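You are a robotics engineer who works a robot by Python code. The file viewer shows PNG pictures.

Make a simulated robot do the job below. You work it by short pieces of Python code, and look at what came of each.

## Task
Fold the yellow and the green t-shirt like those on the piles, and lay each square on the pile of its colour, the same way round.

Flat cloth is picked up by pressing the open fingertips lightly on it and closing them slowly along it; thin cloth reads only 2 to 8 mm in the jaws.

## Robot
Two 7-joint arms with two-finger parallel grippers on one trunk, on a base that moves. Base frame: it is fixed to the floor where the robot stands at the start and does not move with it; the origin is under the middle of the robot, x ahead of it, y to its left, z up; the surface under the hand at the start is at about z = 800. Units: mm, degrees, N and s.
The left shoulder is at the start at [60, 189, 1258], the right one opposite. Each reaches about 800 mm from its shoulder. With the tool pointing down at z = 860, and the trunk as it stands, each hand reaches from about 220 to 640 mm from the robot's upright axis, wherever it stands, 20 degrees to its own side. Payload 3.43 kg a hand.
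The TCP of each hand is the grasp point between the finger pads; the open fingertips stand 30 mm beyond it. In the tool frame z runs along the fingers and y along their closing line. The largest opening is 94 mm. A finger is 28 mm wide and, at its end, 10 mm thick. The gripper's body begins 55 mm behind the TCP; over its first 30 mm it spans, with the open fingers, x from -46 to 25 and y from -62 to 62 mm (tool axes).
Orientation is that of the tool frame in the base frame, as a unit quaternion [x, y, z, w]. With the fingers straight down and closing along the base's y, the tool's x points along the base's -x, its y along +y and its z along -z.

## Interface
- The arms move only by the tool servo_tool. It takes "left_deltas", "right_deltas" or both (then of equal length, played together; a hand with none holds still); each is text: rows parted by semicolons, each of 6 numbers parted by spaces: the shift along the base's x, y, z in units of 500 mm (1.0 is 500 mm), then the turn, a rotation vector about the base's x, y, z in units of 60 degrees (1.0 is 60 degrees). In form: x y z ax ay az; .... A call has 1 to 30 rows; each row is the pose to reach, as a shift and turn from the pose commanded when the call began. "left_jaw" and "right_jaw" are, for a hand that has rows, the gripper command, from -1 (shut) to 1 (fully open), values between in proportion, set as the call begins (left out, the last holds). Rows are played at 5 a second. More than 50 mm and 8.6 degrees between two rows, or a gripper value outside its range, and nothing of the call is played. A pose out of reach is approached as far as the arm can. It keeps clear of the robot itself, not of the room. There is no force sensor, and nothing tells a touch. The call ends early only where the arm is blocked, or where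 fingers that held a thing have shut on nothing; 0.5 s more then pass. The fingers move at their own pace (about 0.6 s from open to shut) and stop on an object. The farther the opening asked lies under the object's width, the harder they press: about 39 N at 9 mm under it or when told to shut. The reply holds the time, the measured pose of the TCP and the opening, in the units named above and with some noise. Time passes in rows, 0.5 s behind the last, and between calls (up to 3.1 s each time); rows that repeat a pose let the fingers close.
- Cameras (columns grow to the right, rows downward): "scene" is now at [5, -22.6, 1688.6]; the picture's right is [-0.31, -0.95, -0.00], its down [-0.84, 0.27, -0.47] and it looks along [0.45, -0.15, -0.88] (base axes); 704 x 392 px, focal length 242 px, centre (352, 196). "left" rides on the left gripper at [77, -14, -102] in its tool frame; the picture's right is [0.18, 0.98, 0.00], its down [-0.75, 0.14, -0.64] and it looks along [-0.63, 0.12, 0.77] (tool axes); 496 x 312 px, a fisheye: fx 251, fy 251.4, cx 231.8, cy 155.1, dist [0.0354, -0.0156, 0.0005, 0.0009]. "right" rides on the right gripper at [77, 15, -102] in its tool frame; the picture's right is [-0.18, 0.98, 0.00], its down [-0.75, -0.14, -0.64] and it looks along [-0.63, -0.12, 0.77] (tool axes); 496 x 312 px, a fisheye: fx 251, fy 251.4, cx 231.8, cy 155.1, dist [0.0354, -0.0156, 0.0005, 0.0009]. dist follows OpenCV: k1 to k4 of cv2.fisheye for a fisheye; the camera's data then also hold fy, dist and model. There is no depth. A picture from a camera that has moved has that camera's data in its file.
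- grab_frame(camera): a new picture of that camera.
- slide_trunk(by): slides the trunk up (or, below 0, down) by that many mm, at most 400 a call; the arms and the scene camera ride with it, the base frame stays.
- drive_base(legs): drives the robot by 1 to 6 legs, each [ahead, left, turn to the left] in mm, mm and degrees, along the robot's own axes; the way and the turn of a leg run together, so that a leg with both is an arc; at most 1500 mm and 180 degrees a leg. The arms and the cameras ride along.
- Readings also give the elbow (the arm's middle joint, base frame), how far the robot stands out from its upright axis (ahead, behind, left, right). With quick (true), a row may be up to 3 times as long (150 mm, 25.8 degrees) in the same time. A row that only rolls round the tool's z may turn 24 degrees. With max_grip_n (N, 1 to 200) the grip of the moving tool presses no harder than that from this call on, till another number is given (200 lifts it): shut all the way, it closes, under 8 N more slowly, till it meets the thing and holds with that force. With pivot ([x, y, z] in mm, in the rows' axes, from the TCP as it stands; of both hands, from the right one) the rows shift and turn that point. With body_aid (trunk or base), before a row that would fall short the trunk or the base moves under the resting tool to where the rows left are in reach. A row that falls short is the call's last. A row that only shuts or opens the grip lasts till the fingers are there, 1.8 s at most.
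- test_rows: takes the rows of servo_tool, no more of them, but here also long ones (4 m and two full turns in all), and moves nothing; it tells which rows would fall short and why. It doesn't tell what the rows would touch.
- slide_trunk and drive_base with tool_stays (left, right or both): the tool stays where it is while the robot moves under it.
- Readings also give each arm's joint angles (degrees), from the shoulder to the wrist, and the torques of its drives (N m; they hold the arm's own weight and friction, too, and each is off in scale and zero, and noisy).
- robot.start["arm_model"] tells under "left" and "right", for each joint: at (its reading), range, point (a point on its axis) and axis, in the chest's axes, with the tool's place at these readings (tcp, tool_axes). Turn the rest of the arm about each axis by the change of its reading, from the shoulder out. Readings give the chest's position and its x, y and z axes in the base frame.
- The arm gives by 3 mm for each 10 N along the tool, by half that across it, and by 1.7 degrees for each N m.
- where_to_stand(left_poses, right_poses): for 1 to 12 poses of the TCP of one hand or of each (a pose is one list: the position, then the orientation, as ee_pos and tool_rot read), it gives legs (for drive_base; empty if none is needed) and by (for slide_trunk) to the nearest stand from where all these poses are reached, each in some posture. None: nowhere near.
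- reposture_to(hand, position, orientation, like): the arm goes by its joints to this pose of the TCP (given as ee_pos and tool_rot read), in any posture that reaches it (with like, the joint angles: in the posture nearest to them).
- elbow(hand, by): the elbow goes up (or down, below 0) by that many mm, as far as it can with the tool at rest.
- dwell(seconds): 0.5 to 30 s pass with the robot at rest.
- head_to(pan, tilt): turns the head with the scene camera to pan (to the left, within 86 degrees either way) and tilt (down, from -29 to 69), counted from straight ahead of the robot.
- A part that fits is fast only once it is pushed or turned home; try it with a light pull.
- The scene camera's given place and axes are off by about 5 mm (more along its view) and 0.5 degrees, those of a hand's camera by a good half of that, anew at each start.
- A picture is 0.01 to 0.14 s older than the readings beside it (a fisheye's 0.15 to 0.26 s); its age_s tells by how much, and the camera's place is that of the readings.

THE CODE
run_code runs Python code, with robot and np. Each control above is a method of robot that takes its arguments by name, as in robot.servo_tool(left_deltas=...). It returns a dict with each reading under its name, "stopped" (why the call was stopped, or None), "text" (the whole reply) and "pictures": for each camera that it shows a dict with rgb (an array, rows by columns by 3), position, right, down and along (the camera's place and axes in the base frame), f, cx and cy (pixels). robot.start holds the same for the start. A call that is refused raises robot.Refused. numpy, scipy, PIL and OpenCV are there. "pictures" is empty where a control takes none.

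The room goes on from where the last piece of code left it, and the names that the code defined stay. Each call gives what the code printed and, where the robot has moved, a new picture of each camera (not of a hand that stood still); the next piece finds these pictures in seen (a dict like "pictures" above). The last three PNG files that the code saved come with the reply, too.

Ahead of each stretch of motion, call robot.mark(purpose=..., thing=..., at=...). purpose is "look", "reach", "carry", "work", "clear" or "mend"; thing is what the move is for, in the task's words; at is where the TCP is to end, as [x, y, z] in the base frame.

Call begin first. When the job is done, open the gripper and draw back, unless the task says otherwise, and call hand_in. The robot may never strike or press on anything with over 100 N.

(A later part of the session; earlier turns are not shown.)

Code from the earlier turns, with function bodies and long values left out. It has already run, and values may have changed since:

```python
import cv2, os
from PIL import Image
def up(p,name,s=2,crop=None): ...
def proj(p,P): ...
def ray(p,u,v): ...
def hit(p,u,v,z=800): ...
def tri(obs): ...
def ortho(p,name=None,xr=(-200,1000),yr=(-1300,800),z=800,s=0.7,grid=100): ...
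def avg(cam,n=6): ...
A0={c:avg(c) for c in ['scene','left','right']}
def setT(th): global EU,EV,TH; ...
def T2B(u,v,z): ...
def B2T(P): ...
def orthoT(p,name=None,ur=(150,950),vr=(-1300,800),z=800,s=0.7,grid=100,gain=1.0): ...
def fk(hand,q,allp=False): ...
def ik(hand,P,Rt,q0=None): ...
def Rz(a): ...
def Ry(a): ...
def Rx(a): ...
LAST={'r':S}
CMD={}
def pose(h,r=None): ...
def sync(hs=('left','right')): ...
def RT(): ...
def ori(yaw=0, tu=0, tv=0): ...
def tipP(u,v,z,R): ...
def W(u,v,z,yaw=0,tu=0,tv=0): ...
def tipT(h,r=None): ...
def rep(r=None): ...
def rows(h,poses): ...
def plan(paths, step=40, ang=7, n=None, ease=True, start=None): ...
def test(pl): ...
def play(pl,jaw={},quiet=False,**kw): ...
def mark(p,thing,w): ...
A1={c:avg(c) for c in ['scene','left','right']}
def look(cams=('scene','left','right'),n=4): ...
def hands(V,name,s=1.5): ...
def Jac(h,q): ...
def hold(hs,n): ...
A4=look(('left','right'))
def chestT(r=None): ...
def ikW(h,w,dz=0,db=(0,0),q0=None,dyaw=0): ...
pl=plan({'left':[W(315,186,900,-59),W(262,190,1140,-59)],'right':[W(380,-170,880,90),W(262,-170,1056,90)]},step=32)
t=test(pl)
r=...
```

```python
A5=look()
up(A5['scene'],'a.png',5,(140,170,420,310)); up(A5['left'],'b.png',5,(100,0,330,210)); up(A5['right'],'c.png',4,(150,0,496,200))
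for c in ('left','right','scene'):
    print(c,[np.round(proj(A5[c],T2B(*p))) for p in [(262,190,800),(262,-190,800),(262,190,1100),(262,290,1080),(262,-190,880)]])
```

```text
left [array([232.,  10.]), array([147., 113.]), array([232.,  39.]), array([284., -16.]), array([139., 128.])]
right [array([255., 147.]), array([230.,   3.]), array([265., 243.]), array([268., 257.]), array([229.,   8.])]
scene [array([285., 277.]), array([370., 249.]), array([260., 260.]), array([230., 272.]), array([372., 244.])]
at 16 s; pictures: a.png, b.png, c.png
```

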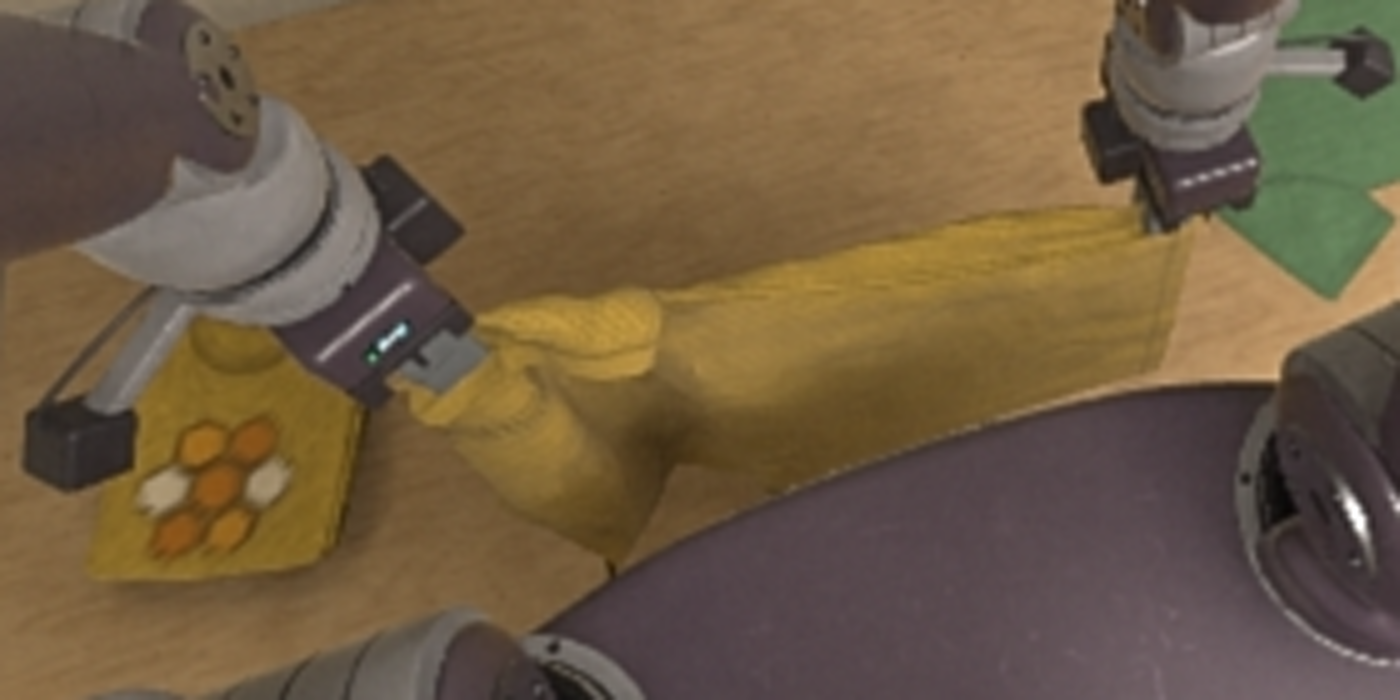

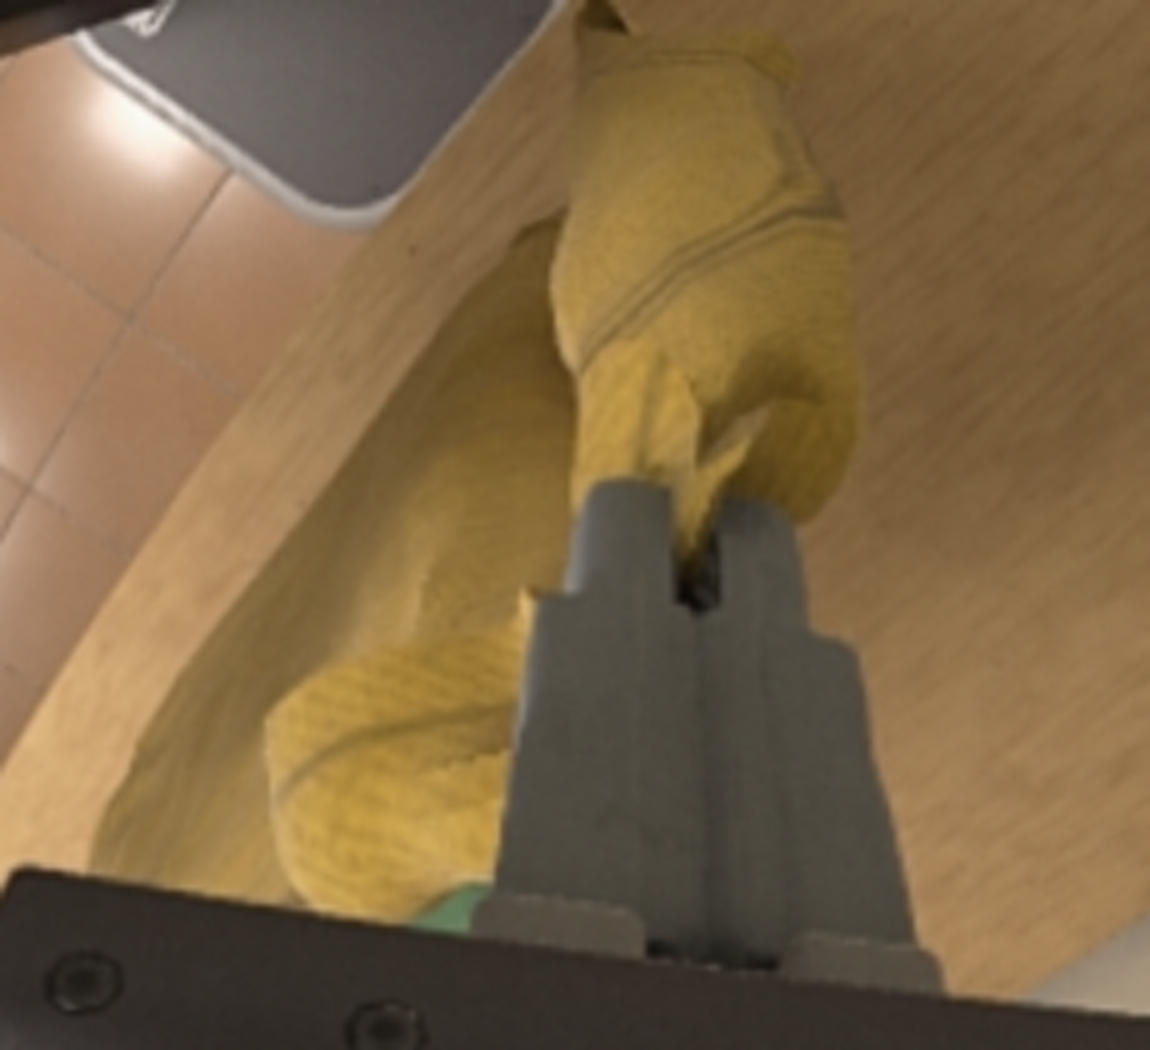

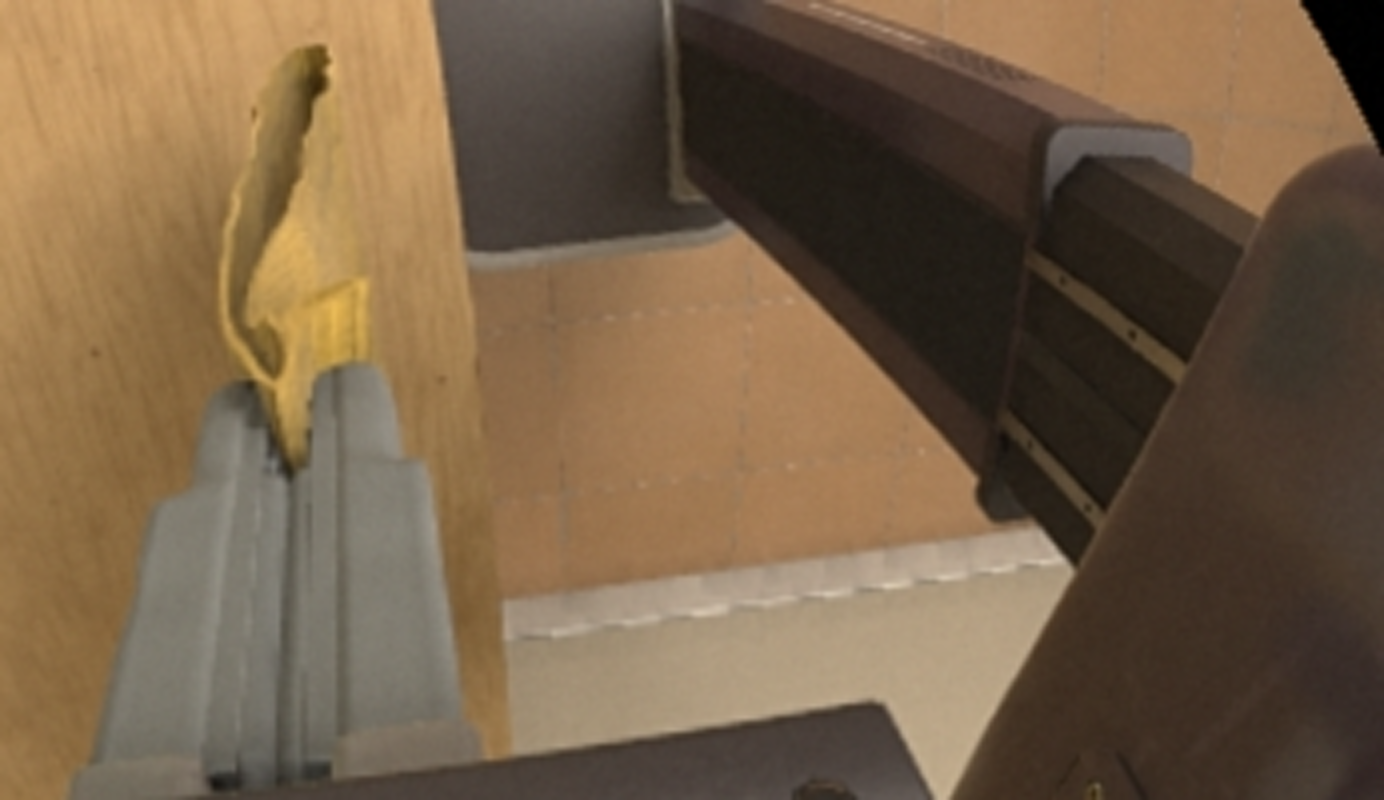

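```python
p=A5['right']; o=B2T(p['position'])
def planeu(p,u,v,U):
    o=B2T(p['position']); d=B2T(ray(p,u,v)); return (o+d*(U-o[0])/d[0]).round()
print('chest lower edge',[planeu(p,*uv,U) for uv,U in [((466,54),110),((443,98),125),((419,141),135),((395,185),140)]])
print('mast',[planeu(p,*uv,U) for uv in [(321,42),(396,119),(410,35)] for U in (-60,-110)])
print('base corner',[B2T(hit(p,*uv,z)).round() for uv in [(267,66),(332,58),(318,5)] for z in (150,250)])
p=A5['left']; print('base corner L',[B2T(hit(p,*uv,z)).round() for uv in [(171,44),(116,8),(210,2)] for z in (150,250)])
p=A5['scene']; print('wall foot', [B2T(hit(A5['right'],*uv,0)).round() for uv in [(277,151),(400,132)]])
def lay(s,bup=0): 
    return W(265+s,190,800+486-s,-59,min(20,s/15)),W(265+s,-170-bup*0.16,800+400-s+bup,90,min(20,s/15))
pl=plan({'left':[lay(30,35)[0],lay(110,35)[0],lay(200,20)[0]],'right':[lay(30,35)[1],lay(110,35)[1],lay(200,20)[1]]},step=25)
test(pl)
for dz in (-160,-240):
    print(dz,[ikW(h,w,dz)[1].round(1) for s in (200,300,373) for h,w in zip(('left','right'),lay(s))])
```

```text
chest lower edge [array([ 110., -201., 1230.]), array([ 125., -172., 1232.]), array([ 135., -138., 1231.]), array([ 140.,  -90., 1227.])]
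mast [array([-60.,  53., 361.]), array([-110.,  101.,  200.]), array([-60.,  59., 935.]), array([-110.,  109.,  868.]), array([ -60., -128.,  939.]), array([-110., -110.,  872.])]
base corner [array([156., 209., 150.]), array([163., 171., 250.]), array([-182.,  206.,  150.]), array([-146.,  169.,  250.]), array([-121.,  -68.,  150.]), array([-90., -83., 250.])]
base corner L [array([ 192., -205.,  150.]), array([ 194., -169.,  250.]), array([-161., -220.,  150.]), array([-132., -183.,  250.]), array([209.,  89., 150.]), array([209., 102., 250.])]
wall foot [array([139., 889.,   0.]), array([-822.,  874.,    0.])]
14 rows: every row is in reach
-160 [np.float64(0.0), np.float64(0.0), np.float64(0.0), np.float64(0.0), np.float64(0.0), np.float64(0.0)]
-240 [np.float64(0.0), np.float64(0.0), np.float64(0.0), np.float64(0.0), np.float64(0.0), np.float64(0.0)]
at 16 s; pictures: scene
```

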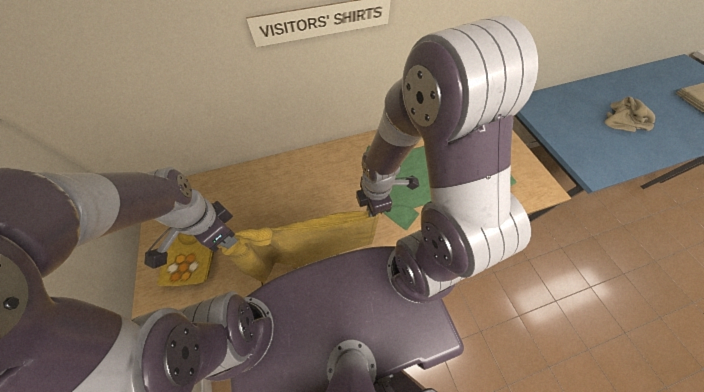

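```python
mark('work','yellow t-shirt',lay(200)[0])
r=play(pl)
A6=look()
up(A6['scene'],'a.png',5,(170,150,420,300)); hands(A6,'b.png')
```

```text
t 18.9 stopped None base [-1.5, -0.4, -19.4] chest [2.9, -0.9, 1414.2] out [500.0, 260.0, 280.0, 280.0]
left tip [ 464.6  190.3 1086.2] err [-0.5  0.3  0.2] [ 0.1 -0.1 -0.2] w 3.5 q [0.4, 40.7, 22.8, 105.6, 1.8, -2.6, -61.3] tq [-0.13, -18.23, -9.65, -2.67, -0.03, -0.49, -0.05]
right tip [ 464.6 -173.3 1019.7] err [-0.1 -0.  -0.2] [-0.2  0.5  0.2] w 4.1 q [-2.9, 34.3, 59.0, 71.3, -18.4, 2.6, -69.2] tq [0.89, -11.22, -6.88, -2.79, -0.08, -0.21, 0.05]
at 19 s; pictures: scene, right, left, a.png, b.png
```

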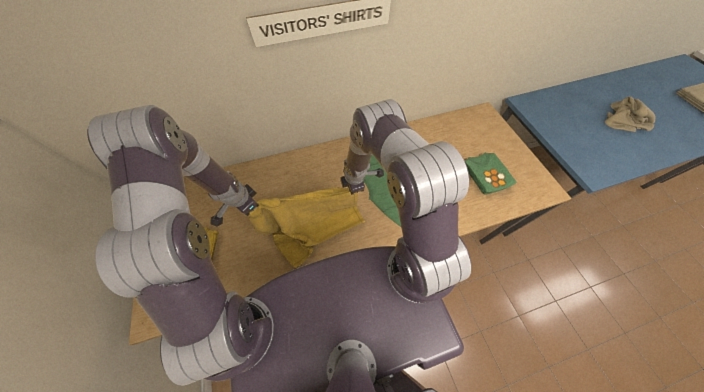

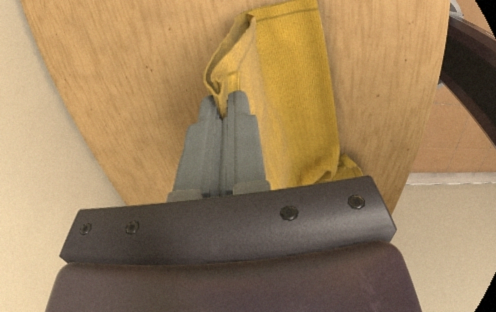

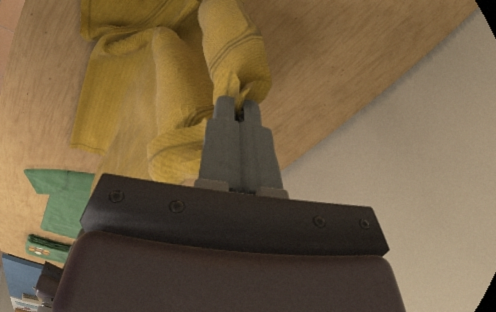

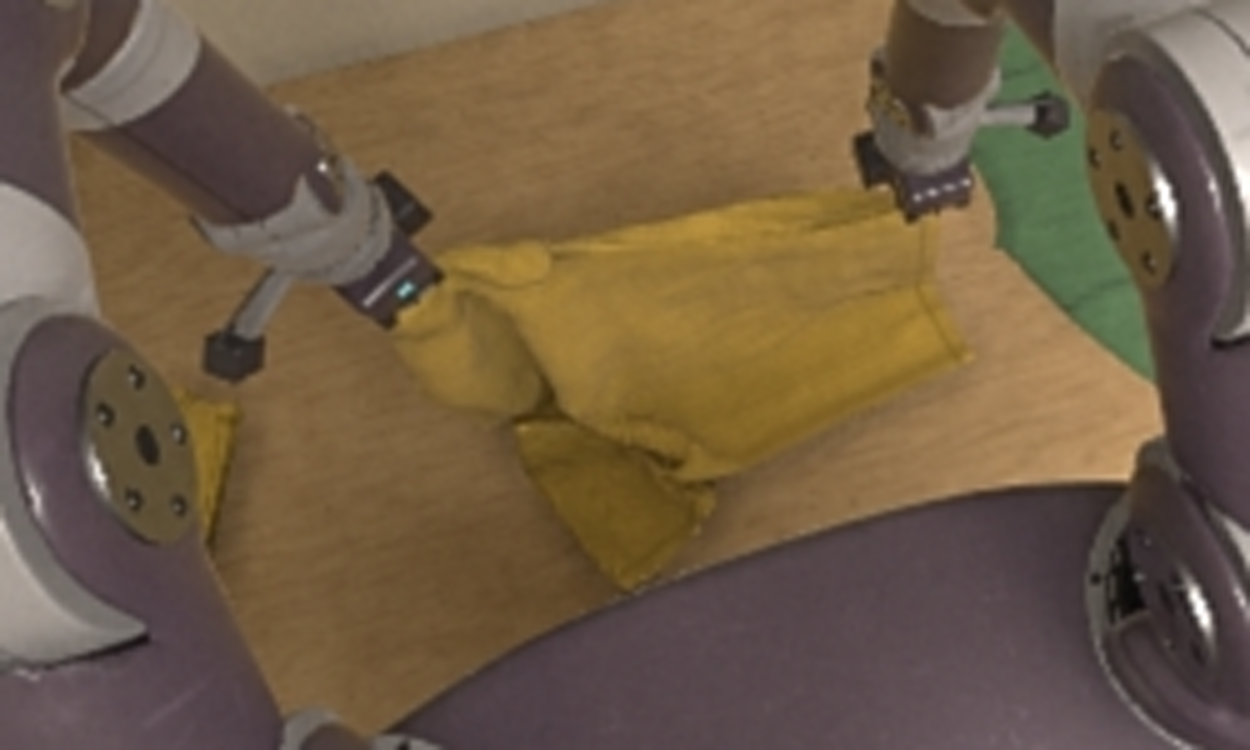

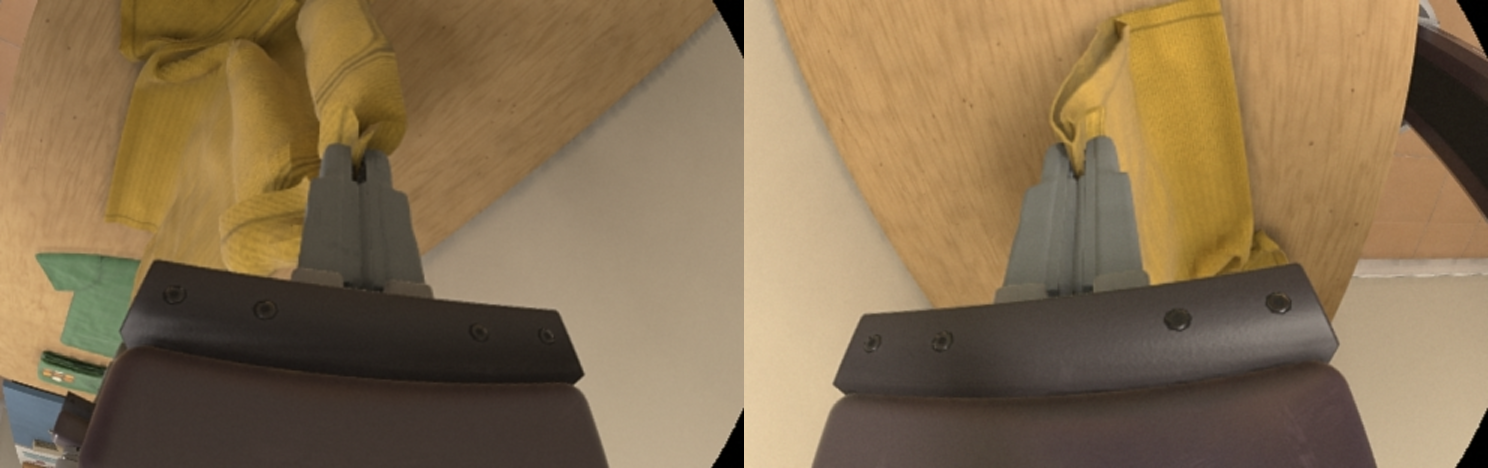

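```python
orthoT(A6['scene'],'a.png',ur=(180,750),vr=(-350,500),s=1.6,z=803,grid=50,gain=1.25)
orthoT(A6['left'],'b.png',ur=(180,750),vr=(-350,500),s=1.6,z=803,grid=50,gain=1.4)
```

```text
at 19 s; pictures: a.png, b.png
```

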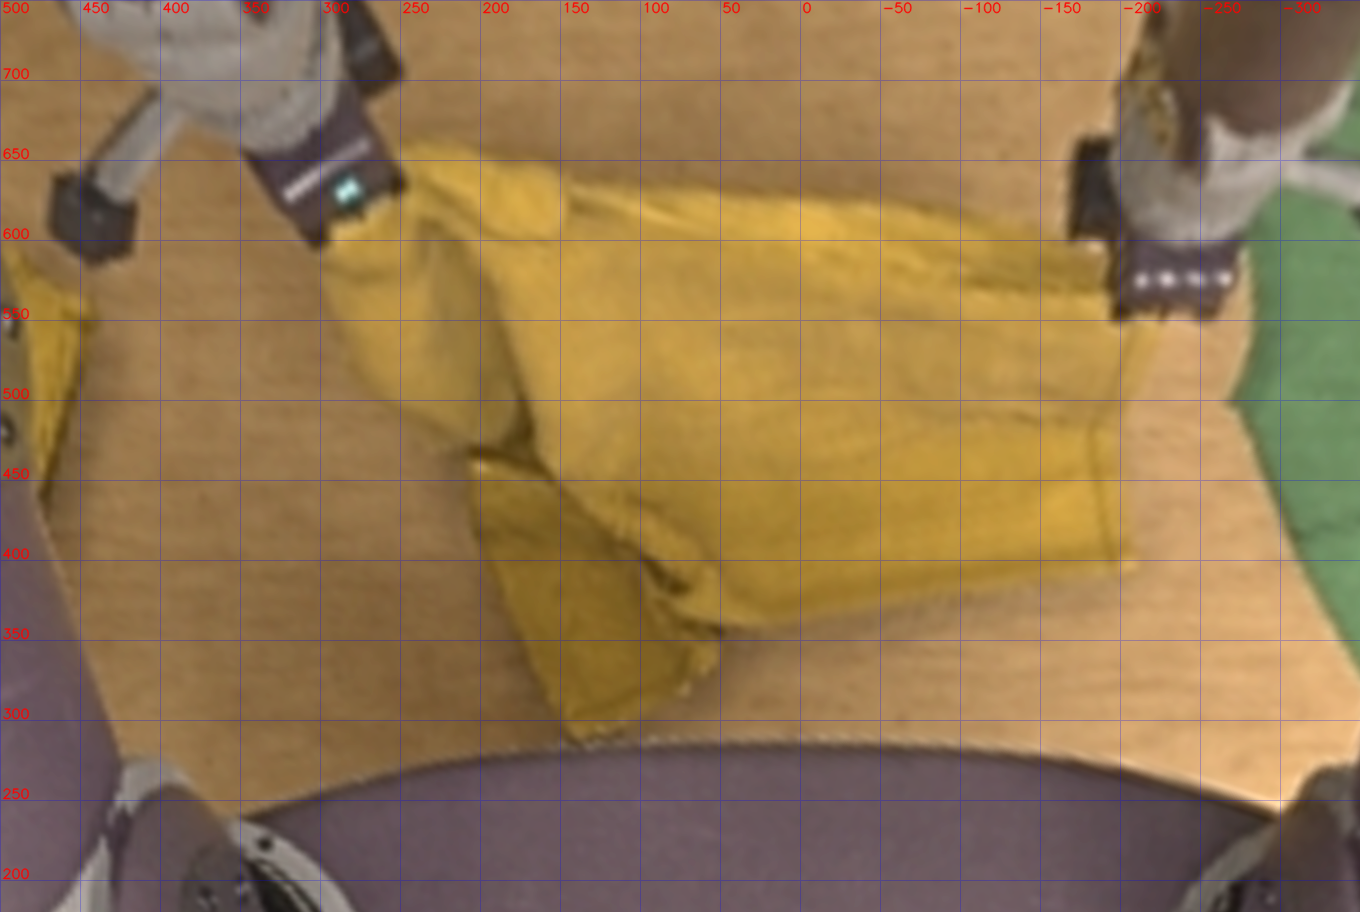

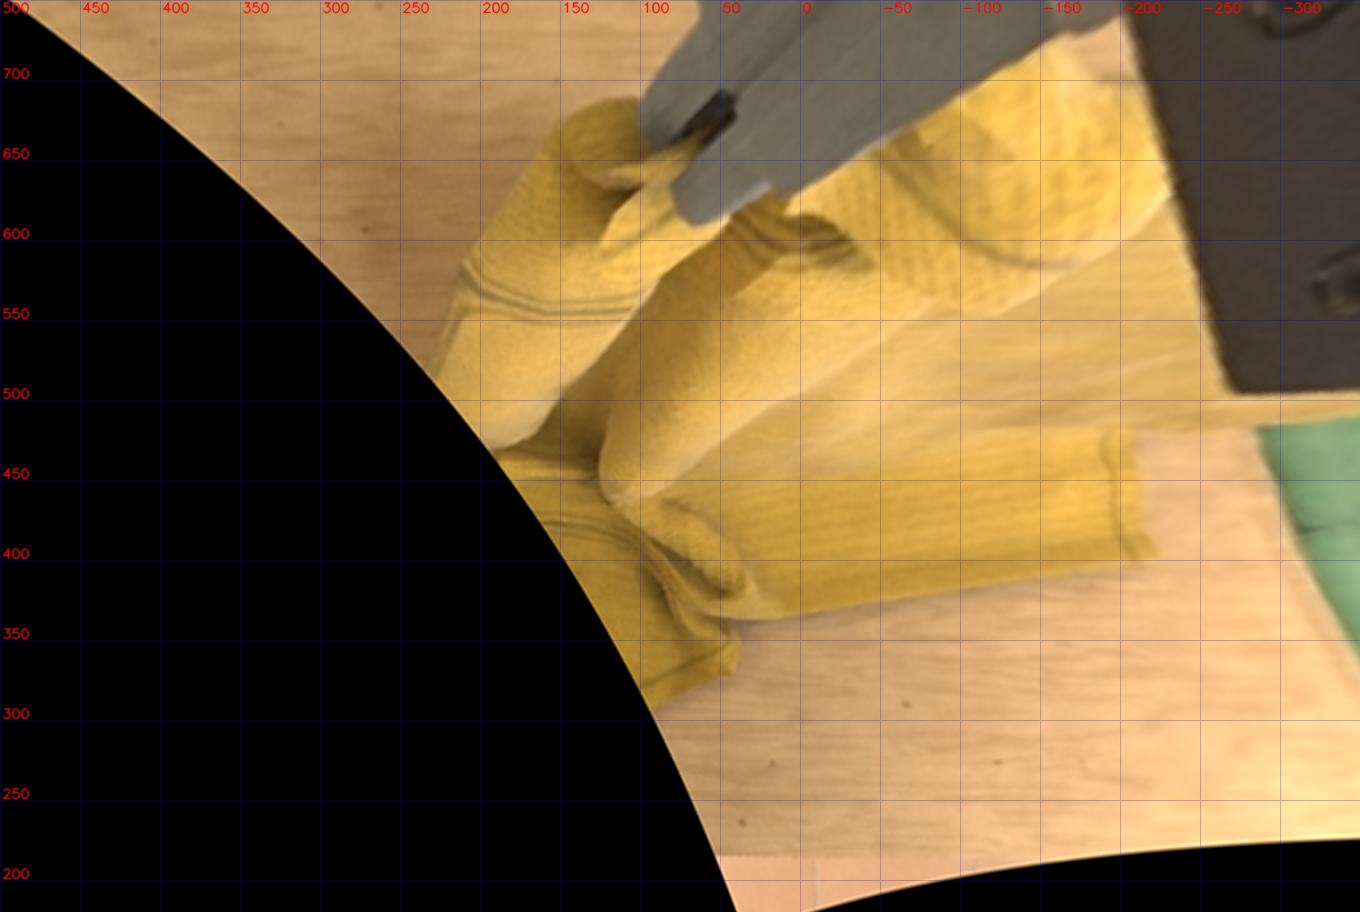

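```python
mark('work','yellow t-shirt',W(660,190,915,-59))
r=robot.slide_trunk(by=-200,tool_stays='both'); LAST['r']=r; rep()
r=robot.drive_base(legs=[[100,20,0]],tool_stays='both'); LAST['r']=r; rep(); sync()
pl=plan({'left':[W(580,200,1010,-59,12),W(690,180,905,-59,12)],'right':[W(580,-160,925,90,12),W(675,-182,828,90,12)]},step=25)
test(pl)
```

```text
t 21.2 stopped None base [-1.5, -0.4, -19.4] chest [2.7, -0.9, 1401.7] out [500.0, 260.0, 280.0, 280.0]
left tip [ 465.4  189.9 1087. ] err [ 0.4 -0.2  1. ] [ 0.2 -0.  -0.2] w 3.5 q [0.4, 37.5, 24.3, 105.2, 4.0, -0.5, -63.4] tq [-0.13, -18.69, -9.19, -2.59, -0.07, -0.54, -0.02]
right tip [ 465.4 -173.2 1021.5] err [ 0.4 -0.1  1.5] [0.1 0.  0.1] w 4.1 q [-2.7, 33.5, 54.9, 76.7, -18.1, 1.5, -69.6] tq [0.82, -11.3, -6.87, -2.44, -0.01, -0.17, 0.02]
t 24.5 stopped None base [102.6, -14.6, -19.3] chest [103.8, -15.5, 1401.8] out [400.0, 250.0, 260.0, 300.0]
left tip [ 467.   190.  1087.2] err [ 2.  -0.1  1.2] [ 0.3 -0.1 -0.2] w 3.5 q [-4.2, 28.2, 32.8, 122.4, 4.3, -16.8, -59.1] tq [-0.21, -15.39, -7.17, -0.95, -0.12, -0.6, 0.02]
right tip [ 466.  -173.4 1020.8] err [ 1.1 -0.2  0.8] [0.1 0.2 0.1] w 4.1 q [0.7, 1.5, 95.5, 70.5, -22.8, -0.8, -68.3] tq [0.71, -6.84, -6.56, -2.07, 0.02, -0.19, 0.0]
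14 rows: every row is in reach
at 24 s; pictures: scene
```

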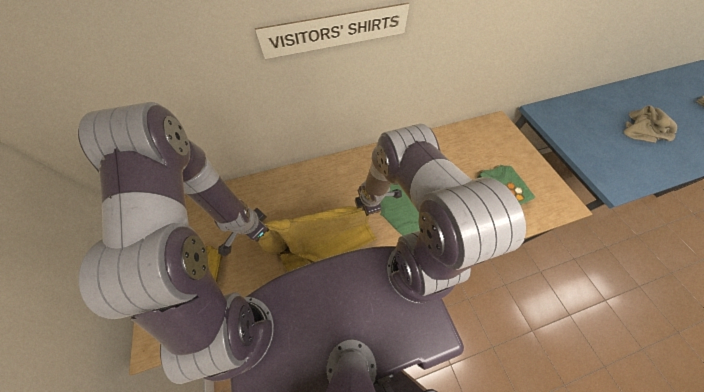

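```python
pl=plan({'left':[W(570,215,1005,-59,12),W(690,176,900,-59,12)],'right':[W(570,-146,925,90,12),W(680,-188,828,90,12)]},step=22)
t=test(pl)
if 'every row' in t['text']:
    r=play(pl)
    A7=look()
    orthoT(A7['scene'],'a.png',ur=(250,850),vr=(-350,500),s=1.6,z=803,grid=50,gain=1.25); hands(A7,'b.png')
```

```text
16 rows: every row is in reach
t 29.8 stopped None base [102.6, -14.6, -19.3] chest [105.4, -16.2, 1401.7] out [620.0, 250.0, 260.0, 310.0]
left tip [689.6 176.  899.6] err [-0.5  0.1 -0.4] [-0.2 -0.1 -0.3] w 3.5 q [-3.5, 90.3, 6.1, 53.9, -1.8, 17.3, -53.9] tq [0.11, -24.8, -10.77, -3.86, -0.23, -0.43, -0.03]
right tip [ 679.  -187.5  828.5] err [-1.1  0.5  0.5] [ 0.1 -0.2  0.1] w 4.1 q [2.1, 104.7, 14.5, 23.7, 1.4, 24.8, -93.6] tq [1.11, -14.17, -7.51, -3.95, -0.1, -0.17, 0.01]
at 30 s; pictures: scene, right, left, a.png, b.png
```

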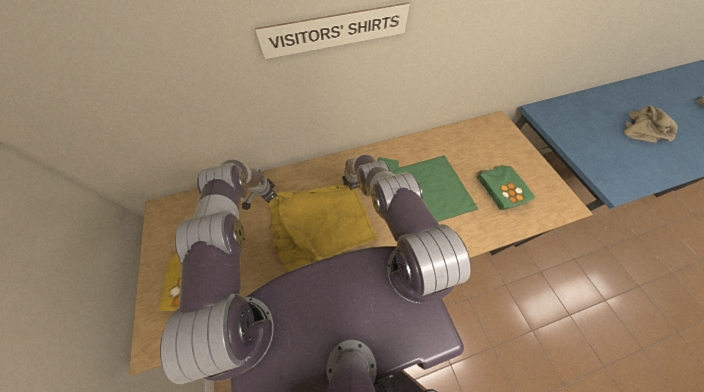

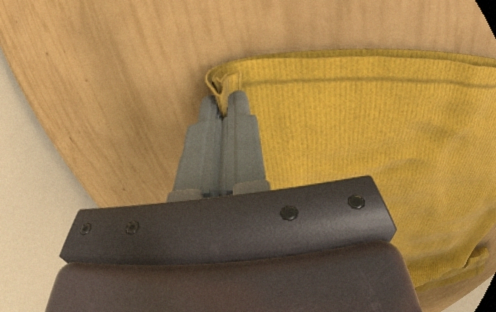

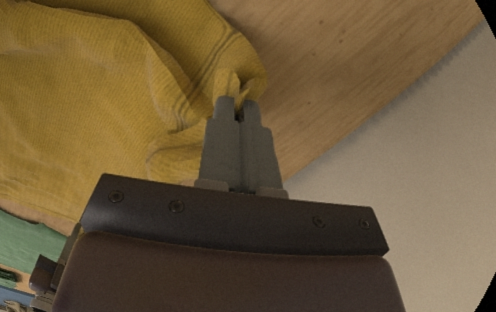

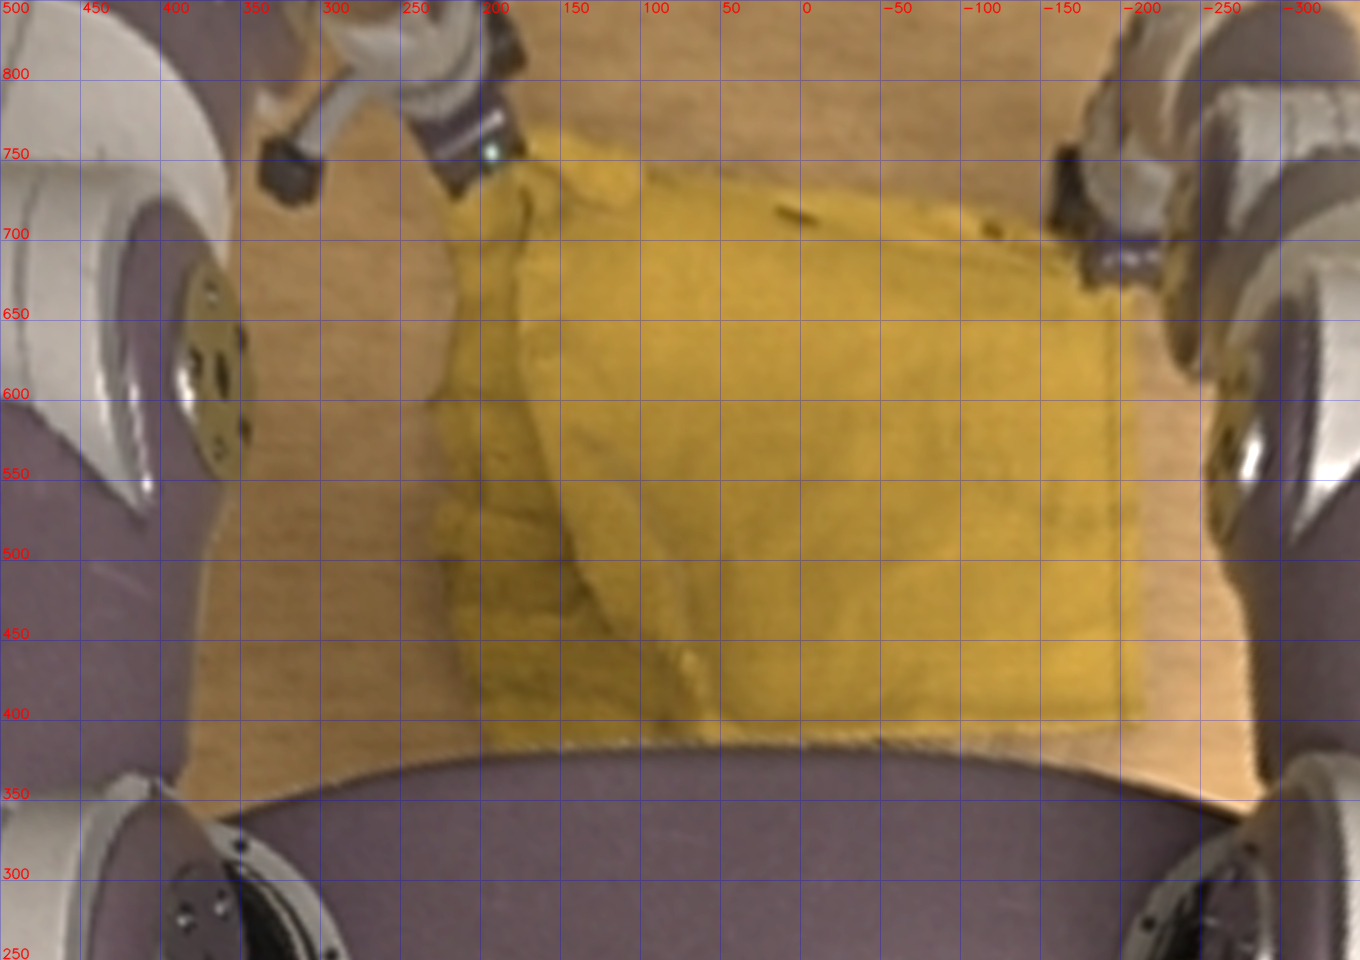

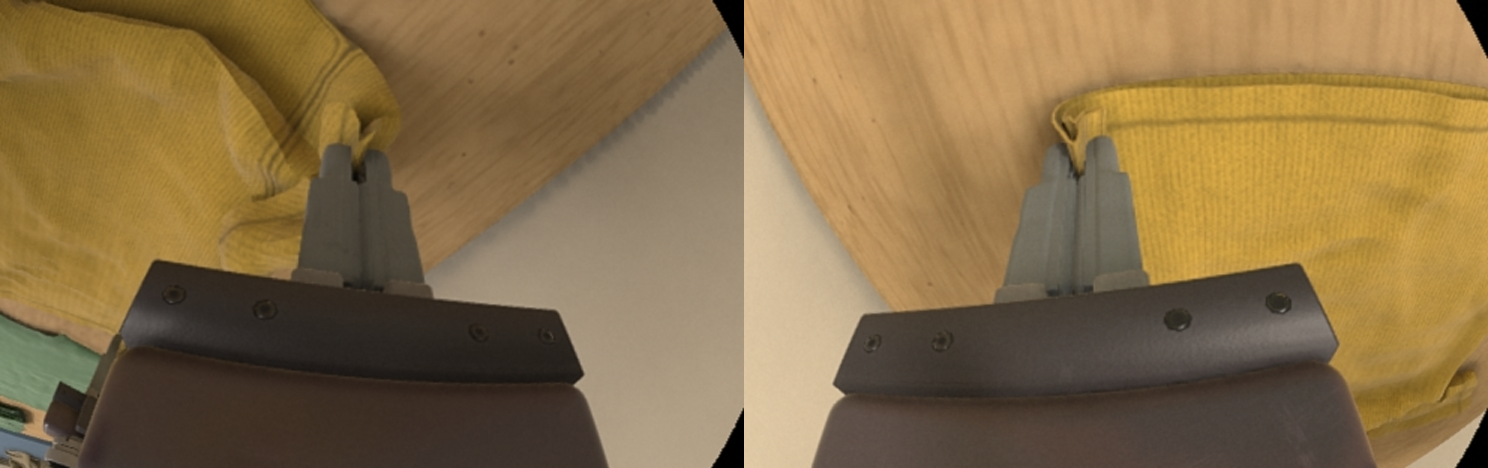

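```python
mark('mend','yellow t-shirt',W(712,-243,815,90,12))
r=robot.slide_trunk(by=-210,tool_stays='both'); LAST['r']=r; rep(); print(r['text'][:300])
```

```text
t 32.0 stopped None base [102.6, -14.6, -19.3] chest [105.4, -16.0, 1398.4] out [620.0, 250.0, 260.0, 310.0]
left tip [689.  176.1 900.9] err [-1.   0.2  0.9] [-0.2 -0.1 -0.3] w 3.5 q [-3.5, 89.1, 6.4, 55.2, -1.8, 17.0, -53.9] tq [0.17, -24.72, -10.86, -3.86, -0.25, -0.44, -0.03]
right tip [ 679.4 -187.7  829.6] err [-0.7  0.2  1.6] [ 0.1 -0.2  0.1] w 4.1 q [2.1, 103.1, 14.0, 27.0, 1.5, 23.6, -93.8] tq [1.14, -14.24, -7.65, -4.06, -0.11, -0.17, 0.02]
clock: 32.0
left_ee_pos: [702.7, -58.1, 930.2]
left_tool_rot: [0.629, 0.77, 0.034, 0.1]
left_width: 3.5
left_joint angles: [-3.5, 89.1, 6.4, 55.2, -1.8, 17.0, -53.9]
left_joint torques: [0.17, -24.72, -10.86, -3.86, -0.25, -0.44, -0.03]
left_elbow: [509.9, 21.9, 1351.9]
right_ee_pos: [573.9, -398.7,
at 32 s; pictures: scene
```

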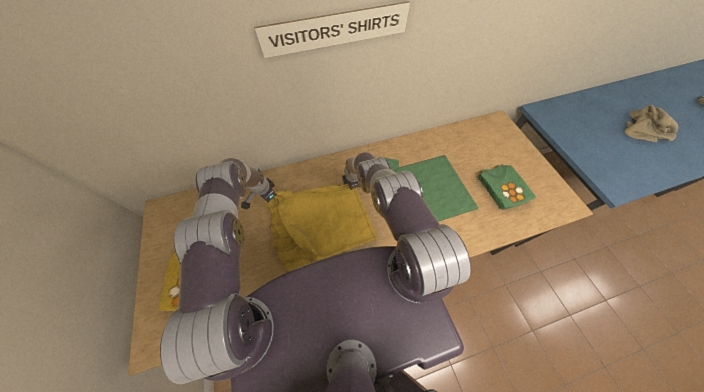

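```python
print(r['text'])
pl=plan({'left':[W(745,170,850,-59,25),W(790,135,815,-59,32)],'right':[W(688,-196,822,90,20),W(712,-240,815,90,25)]},step=18)
t=test(pl); print({k:v for k,v in t.items() if k!='text'})
```

```text
clock: 32.0
left_ee_pos: [702.7, -58.1, 930.2]
left_tool_rot: [0.629, 0.77, 0.034, 0.1]
left_width: 3.5
left_joint angles: [-3.5, 89.1, 6.4, 55.2, -1.8, 17.0, -53.9]
left_joint torques: [0.17, -24.72, -10.86, -3.86, -0.25, -0.44, -0.03]
left_elbow: [509.9, 21.9, 1351.9]
right_ee_pos: [573.9, -398.7, 858.9]
right_tool_rot: [-0.577, 0.81, -0.086, 0.062]
right_width: 4.1
right_joint angles: [2.1, 103.1, 14.0, 27.0, 1.5, 23.6, -93.8]
right_joint torques: [1.14, -14.24, -7.65, -4.06, -0.11, -0.17, 0.02]
right_elbow: [356.0, -315.0, 1259.8]
right hand out of reach, approached as far as the arm can: row 1
trunk travel left (down, up): [-971.0, 19.0]
robot x, y, heading: [102.6, -14.6, -19.3]
stands out: [620.0, 250.0, 260.0, 310.0]
chest position: [105.4, -16.0, 1398.4]
chest axes: [[0.9432, -0.3323, -0.0028], [0.3323, 0.9432, 0.0001], [0.0026, -0.0011, 1.0]]
head pan, tilt: [-18.0, 61.6]
10 rows: left hand would fall short: row 6, 7, 8, 9, 10 (row 6: the arm is stretched; short by 6.0 mm and 1.0 degrees; the last pose is in reach with the trunk moved by -200.0 mm; with body_aid the robot looks for a place from which the rows are in reach)
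{'stopped': None, 'left hand would fall short': 'row 6, 7, 8, 9, 10 (row 6: the arm is stretched; short by 6.0 mm and 1.0 degrees; the last pose is in reach with the trunk moved by -200.0 mm; with body_aid the robot looks for a place from which the rows are in reach)', 'pictures': {}}
at 32 s; pictures: scene
```

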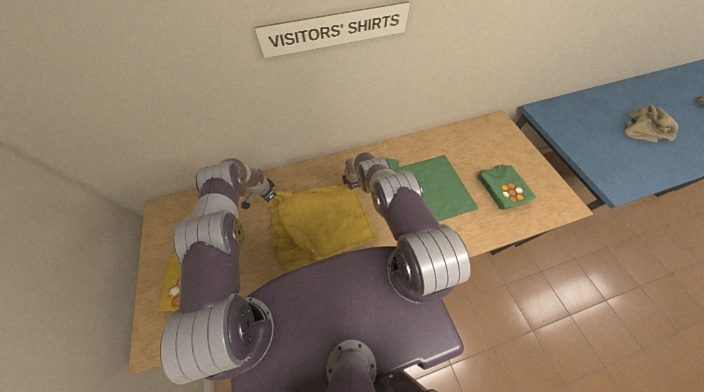

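```python
r=play(pl,body_aid='trunk'); print([l for l in r['text'].split('\n') if 'reach' in l or 'trunk' in l or 'aid' in l])
A8=look()
orthoT(A8['scene'],'a.png',ur=(300,900),vr=(-350,500),s=1.6,z=803,grid=50,gain=1.25); hands(A8,'b.png')
```

```text
t 42.8 stopped None base [102.6, -14.6, -19.3] chest [105.0, -16.2, 1310.2] out [700.0, 250.0, 260.0, 360.0]
left tip [788.3 134.6 816.6] err [-1.7 -0.2  1.6] [-0.1 -0.  -0.6] w 3.5 q [-8.0, 109.8, -11.6, 41.1, -24.9, 9.6, -28.0] tq [0.98, -25.21, -12.17, -5.01, -0.23, -0.64, -0.03]
right tip [ 711.5 -239.6  816.6] err [-0.5  0.4  1.6] [-0.1 -0.1  0.3] w 4.1 q [8.7, 77.2, 42.0, 27.4, 25.1, 9.3, -123.3] tq [2.24, -13.78, -7.7, -4.55, -0.03, -0.56, 0.0]
['trunk travel left (down, up): [-883.0, 107.0]']
at 43 s; pictures: scene, right, left, a.png, b.png
```

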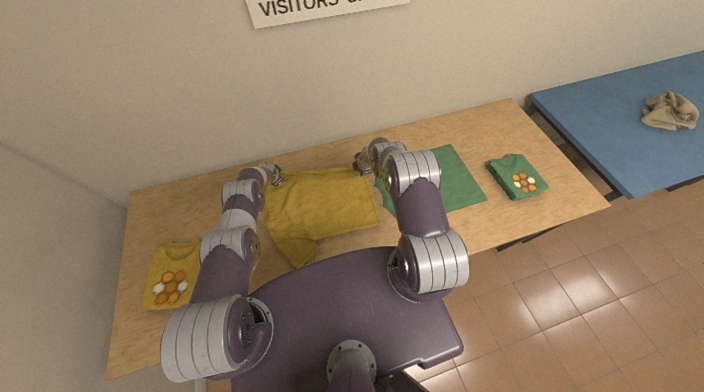

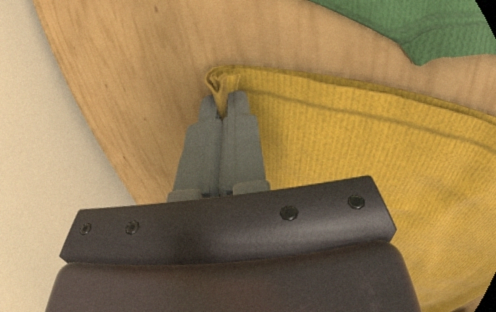

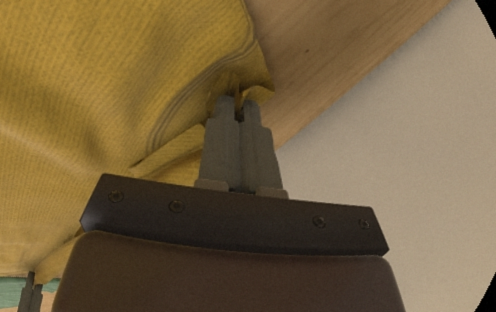

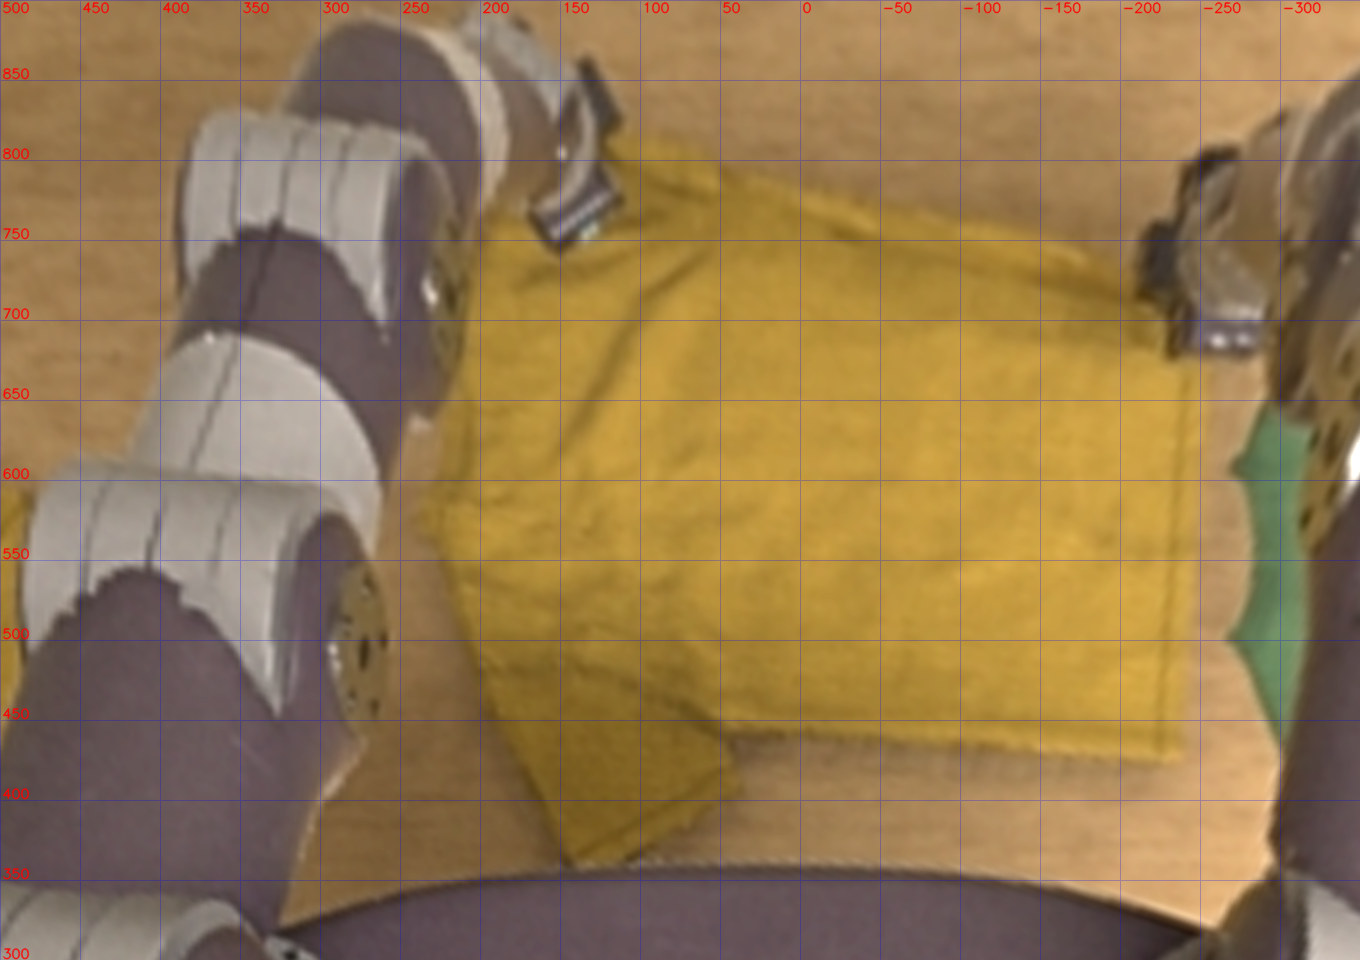

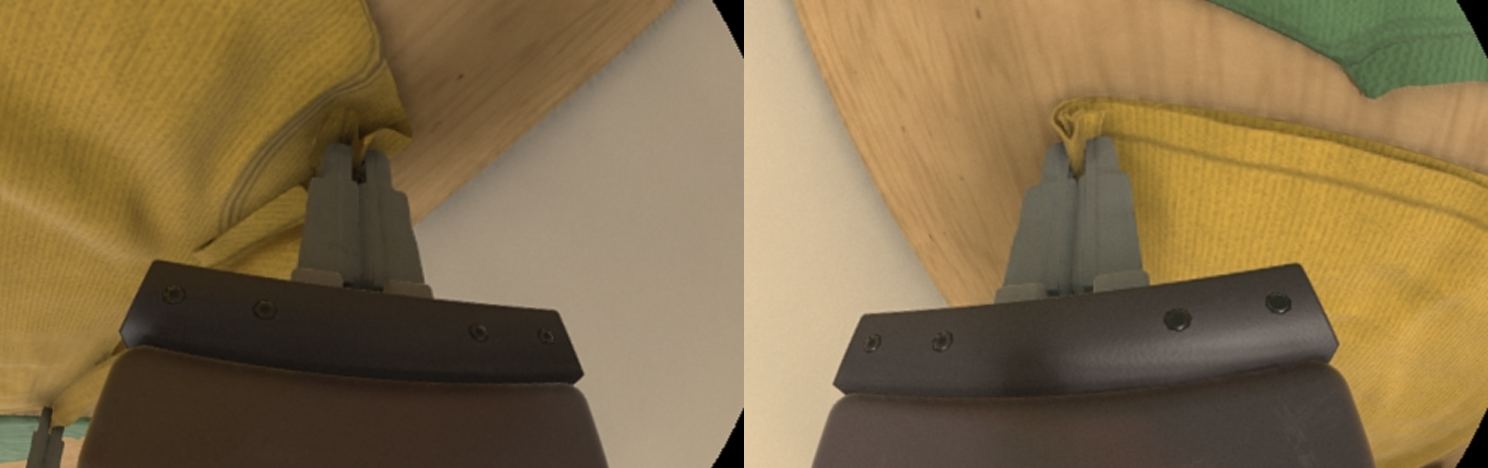

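```python
def blobs(p,box,kind='white'):
    im=p['rgb'][box[1]:box[3],box[0]:box[2]].astype(np.float32); s=4
    im=cv2.resize(im,None,fx=s,fy=s,interpolation=cv2.INTER_CUBIC)
    b=im[...,2]/(im.sum(-1)+1); m=((im[...,2]>0.8*im[...,2].max())&(b>0.24)).astype(np.uint8)
    n,l,st,c=cv2.connectedComponentsWithStats(m)
    return [((c[i]+.5)/s-.5+box[:2]).round(2) for i in range(1,n) if st[i,4]>100]
print(blobs(A8['scene'],(152,275,190,302)),blobs(A5['scene'],(166,258,198,279)),blobs(A1['left'],(448,146,478,174)))
print(blobs(A0['scene'],(568,208,600,226)),blobs(A8['scene'],(510,175,538,190)),blobs(A1['right'],(0,144,24,164)))
a=orthoT(A8['scene'],ur=(300,660),vr=(400,720),s=2.2,z=830,grid=20,gain=1.3); b=orthoT(A5['scene'],ur=(300,660),vr=(400,720),s=2.2,z=830,grid=20,gain=1.3)
Image.fromarray(np.hstack([a,b])).save('a.png')
a=orthoT(A8['scene'],ur=(280,640),vr=(-1060,-740),s=2.2,z=830,grid=20,gain=1.1); b=orthoT(A0['scene'],ur=(280,640),vr=(-1060,-740),s=2.2,z=830,grid=20,gain=1.1)
Image.fromarray(np.hstack([a,b])).save('b.png')
```

```text
[array([182.11, 285.73]), array([158.14, 287.65])] [array([192.83, 266.08]), array([172.29, 267.63])] [array([456.95, 153.59]), array([467.95, 165.67])]
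[array([572.7 , 215.92]), array([591.65, 216.71])] [array([530.76, 179.91]), array([516.79, 183.88])] [array([ 14.68, 152.02]), array([  0.9 , 156.48])]
at 43 s; pictures: a.png, b.png
```

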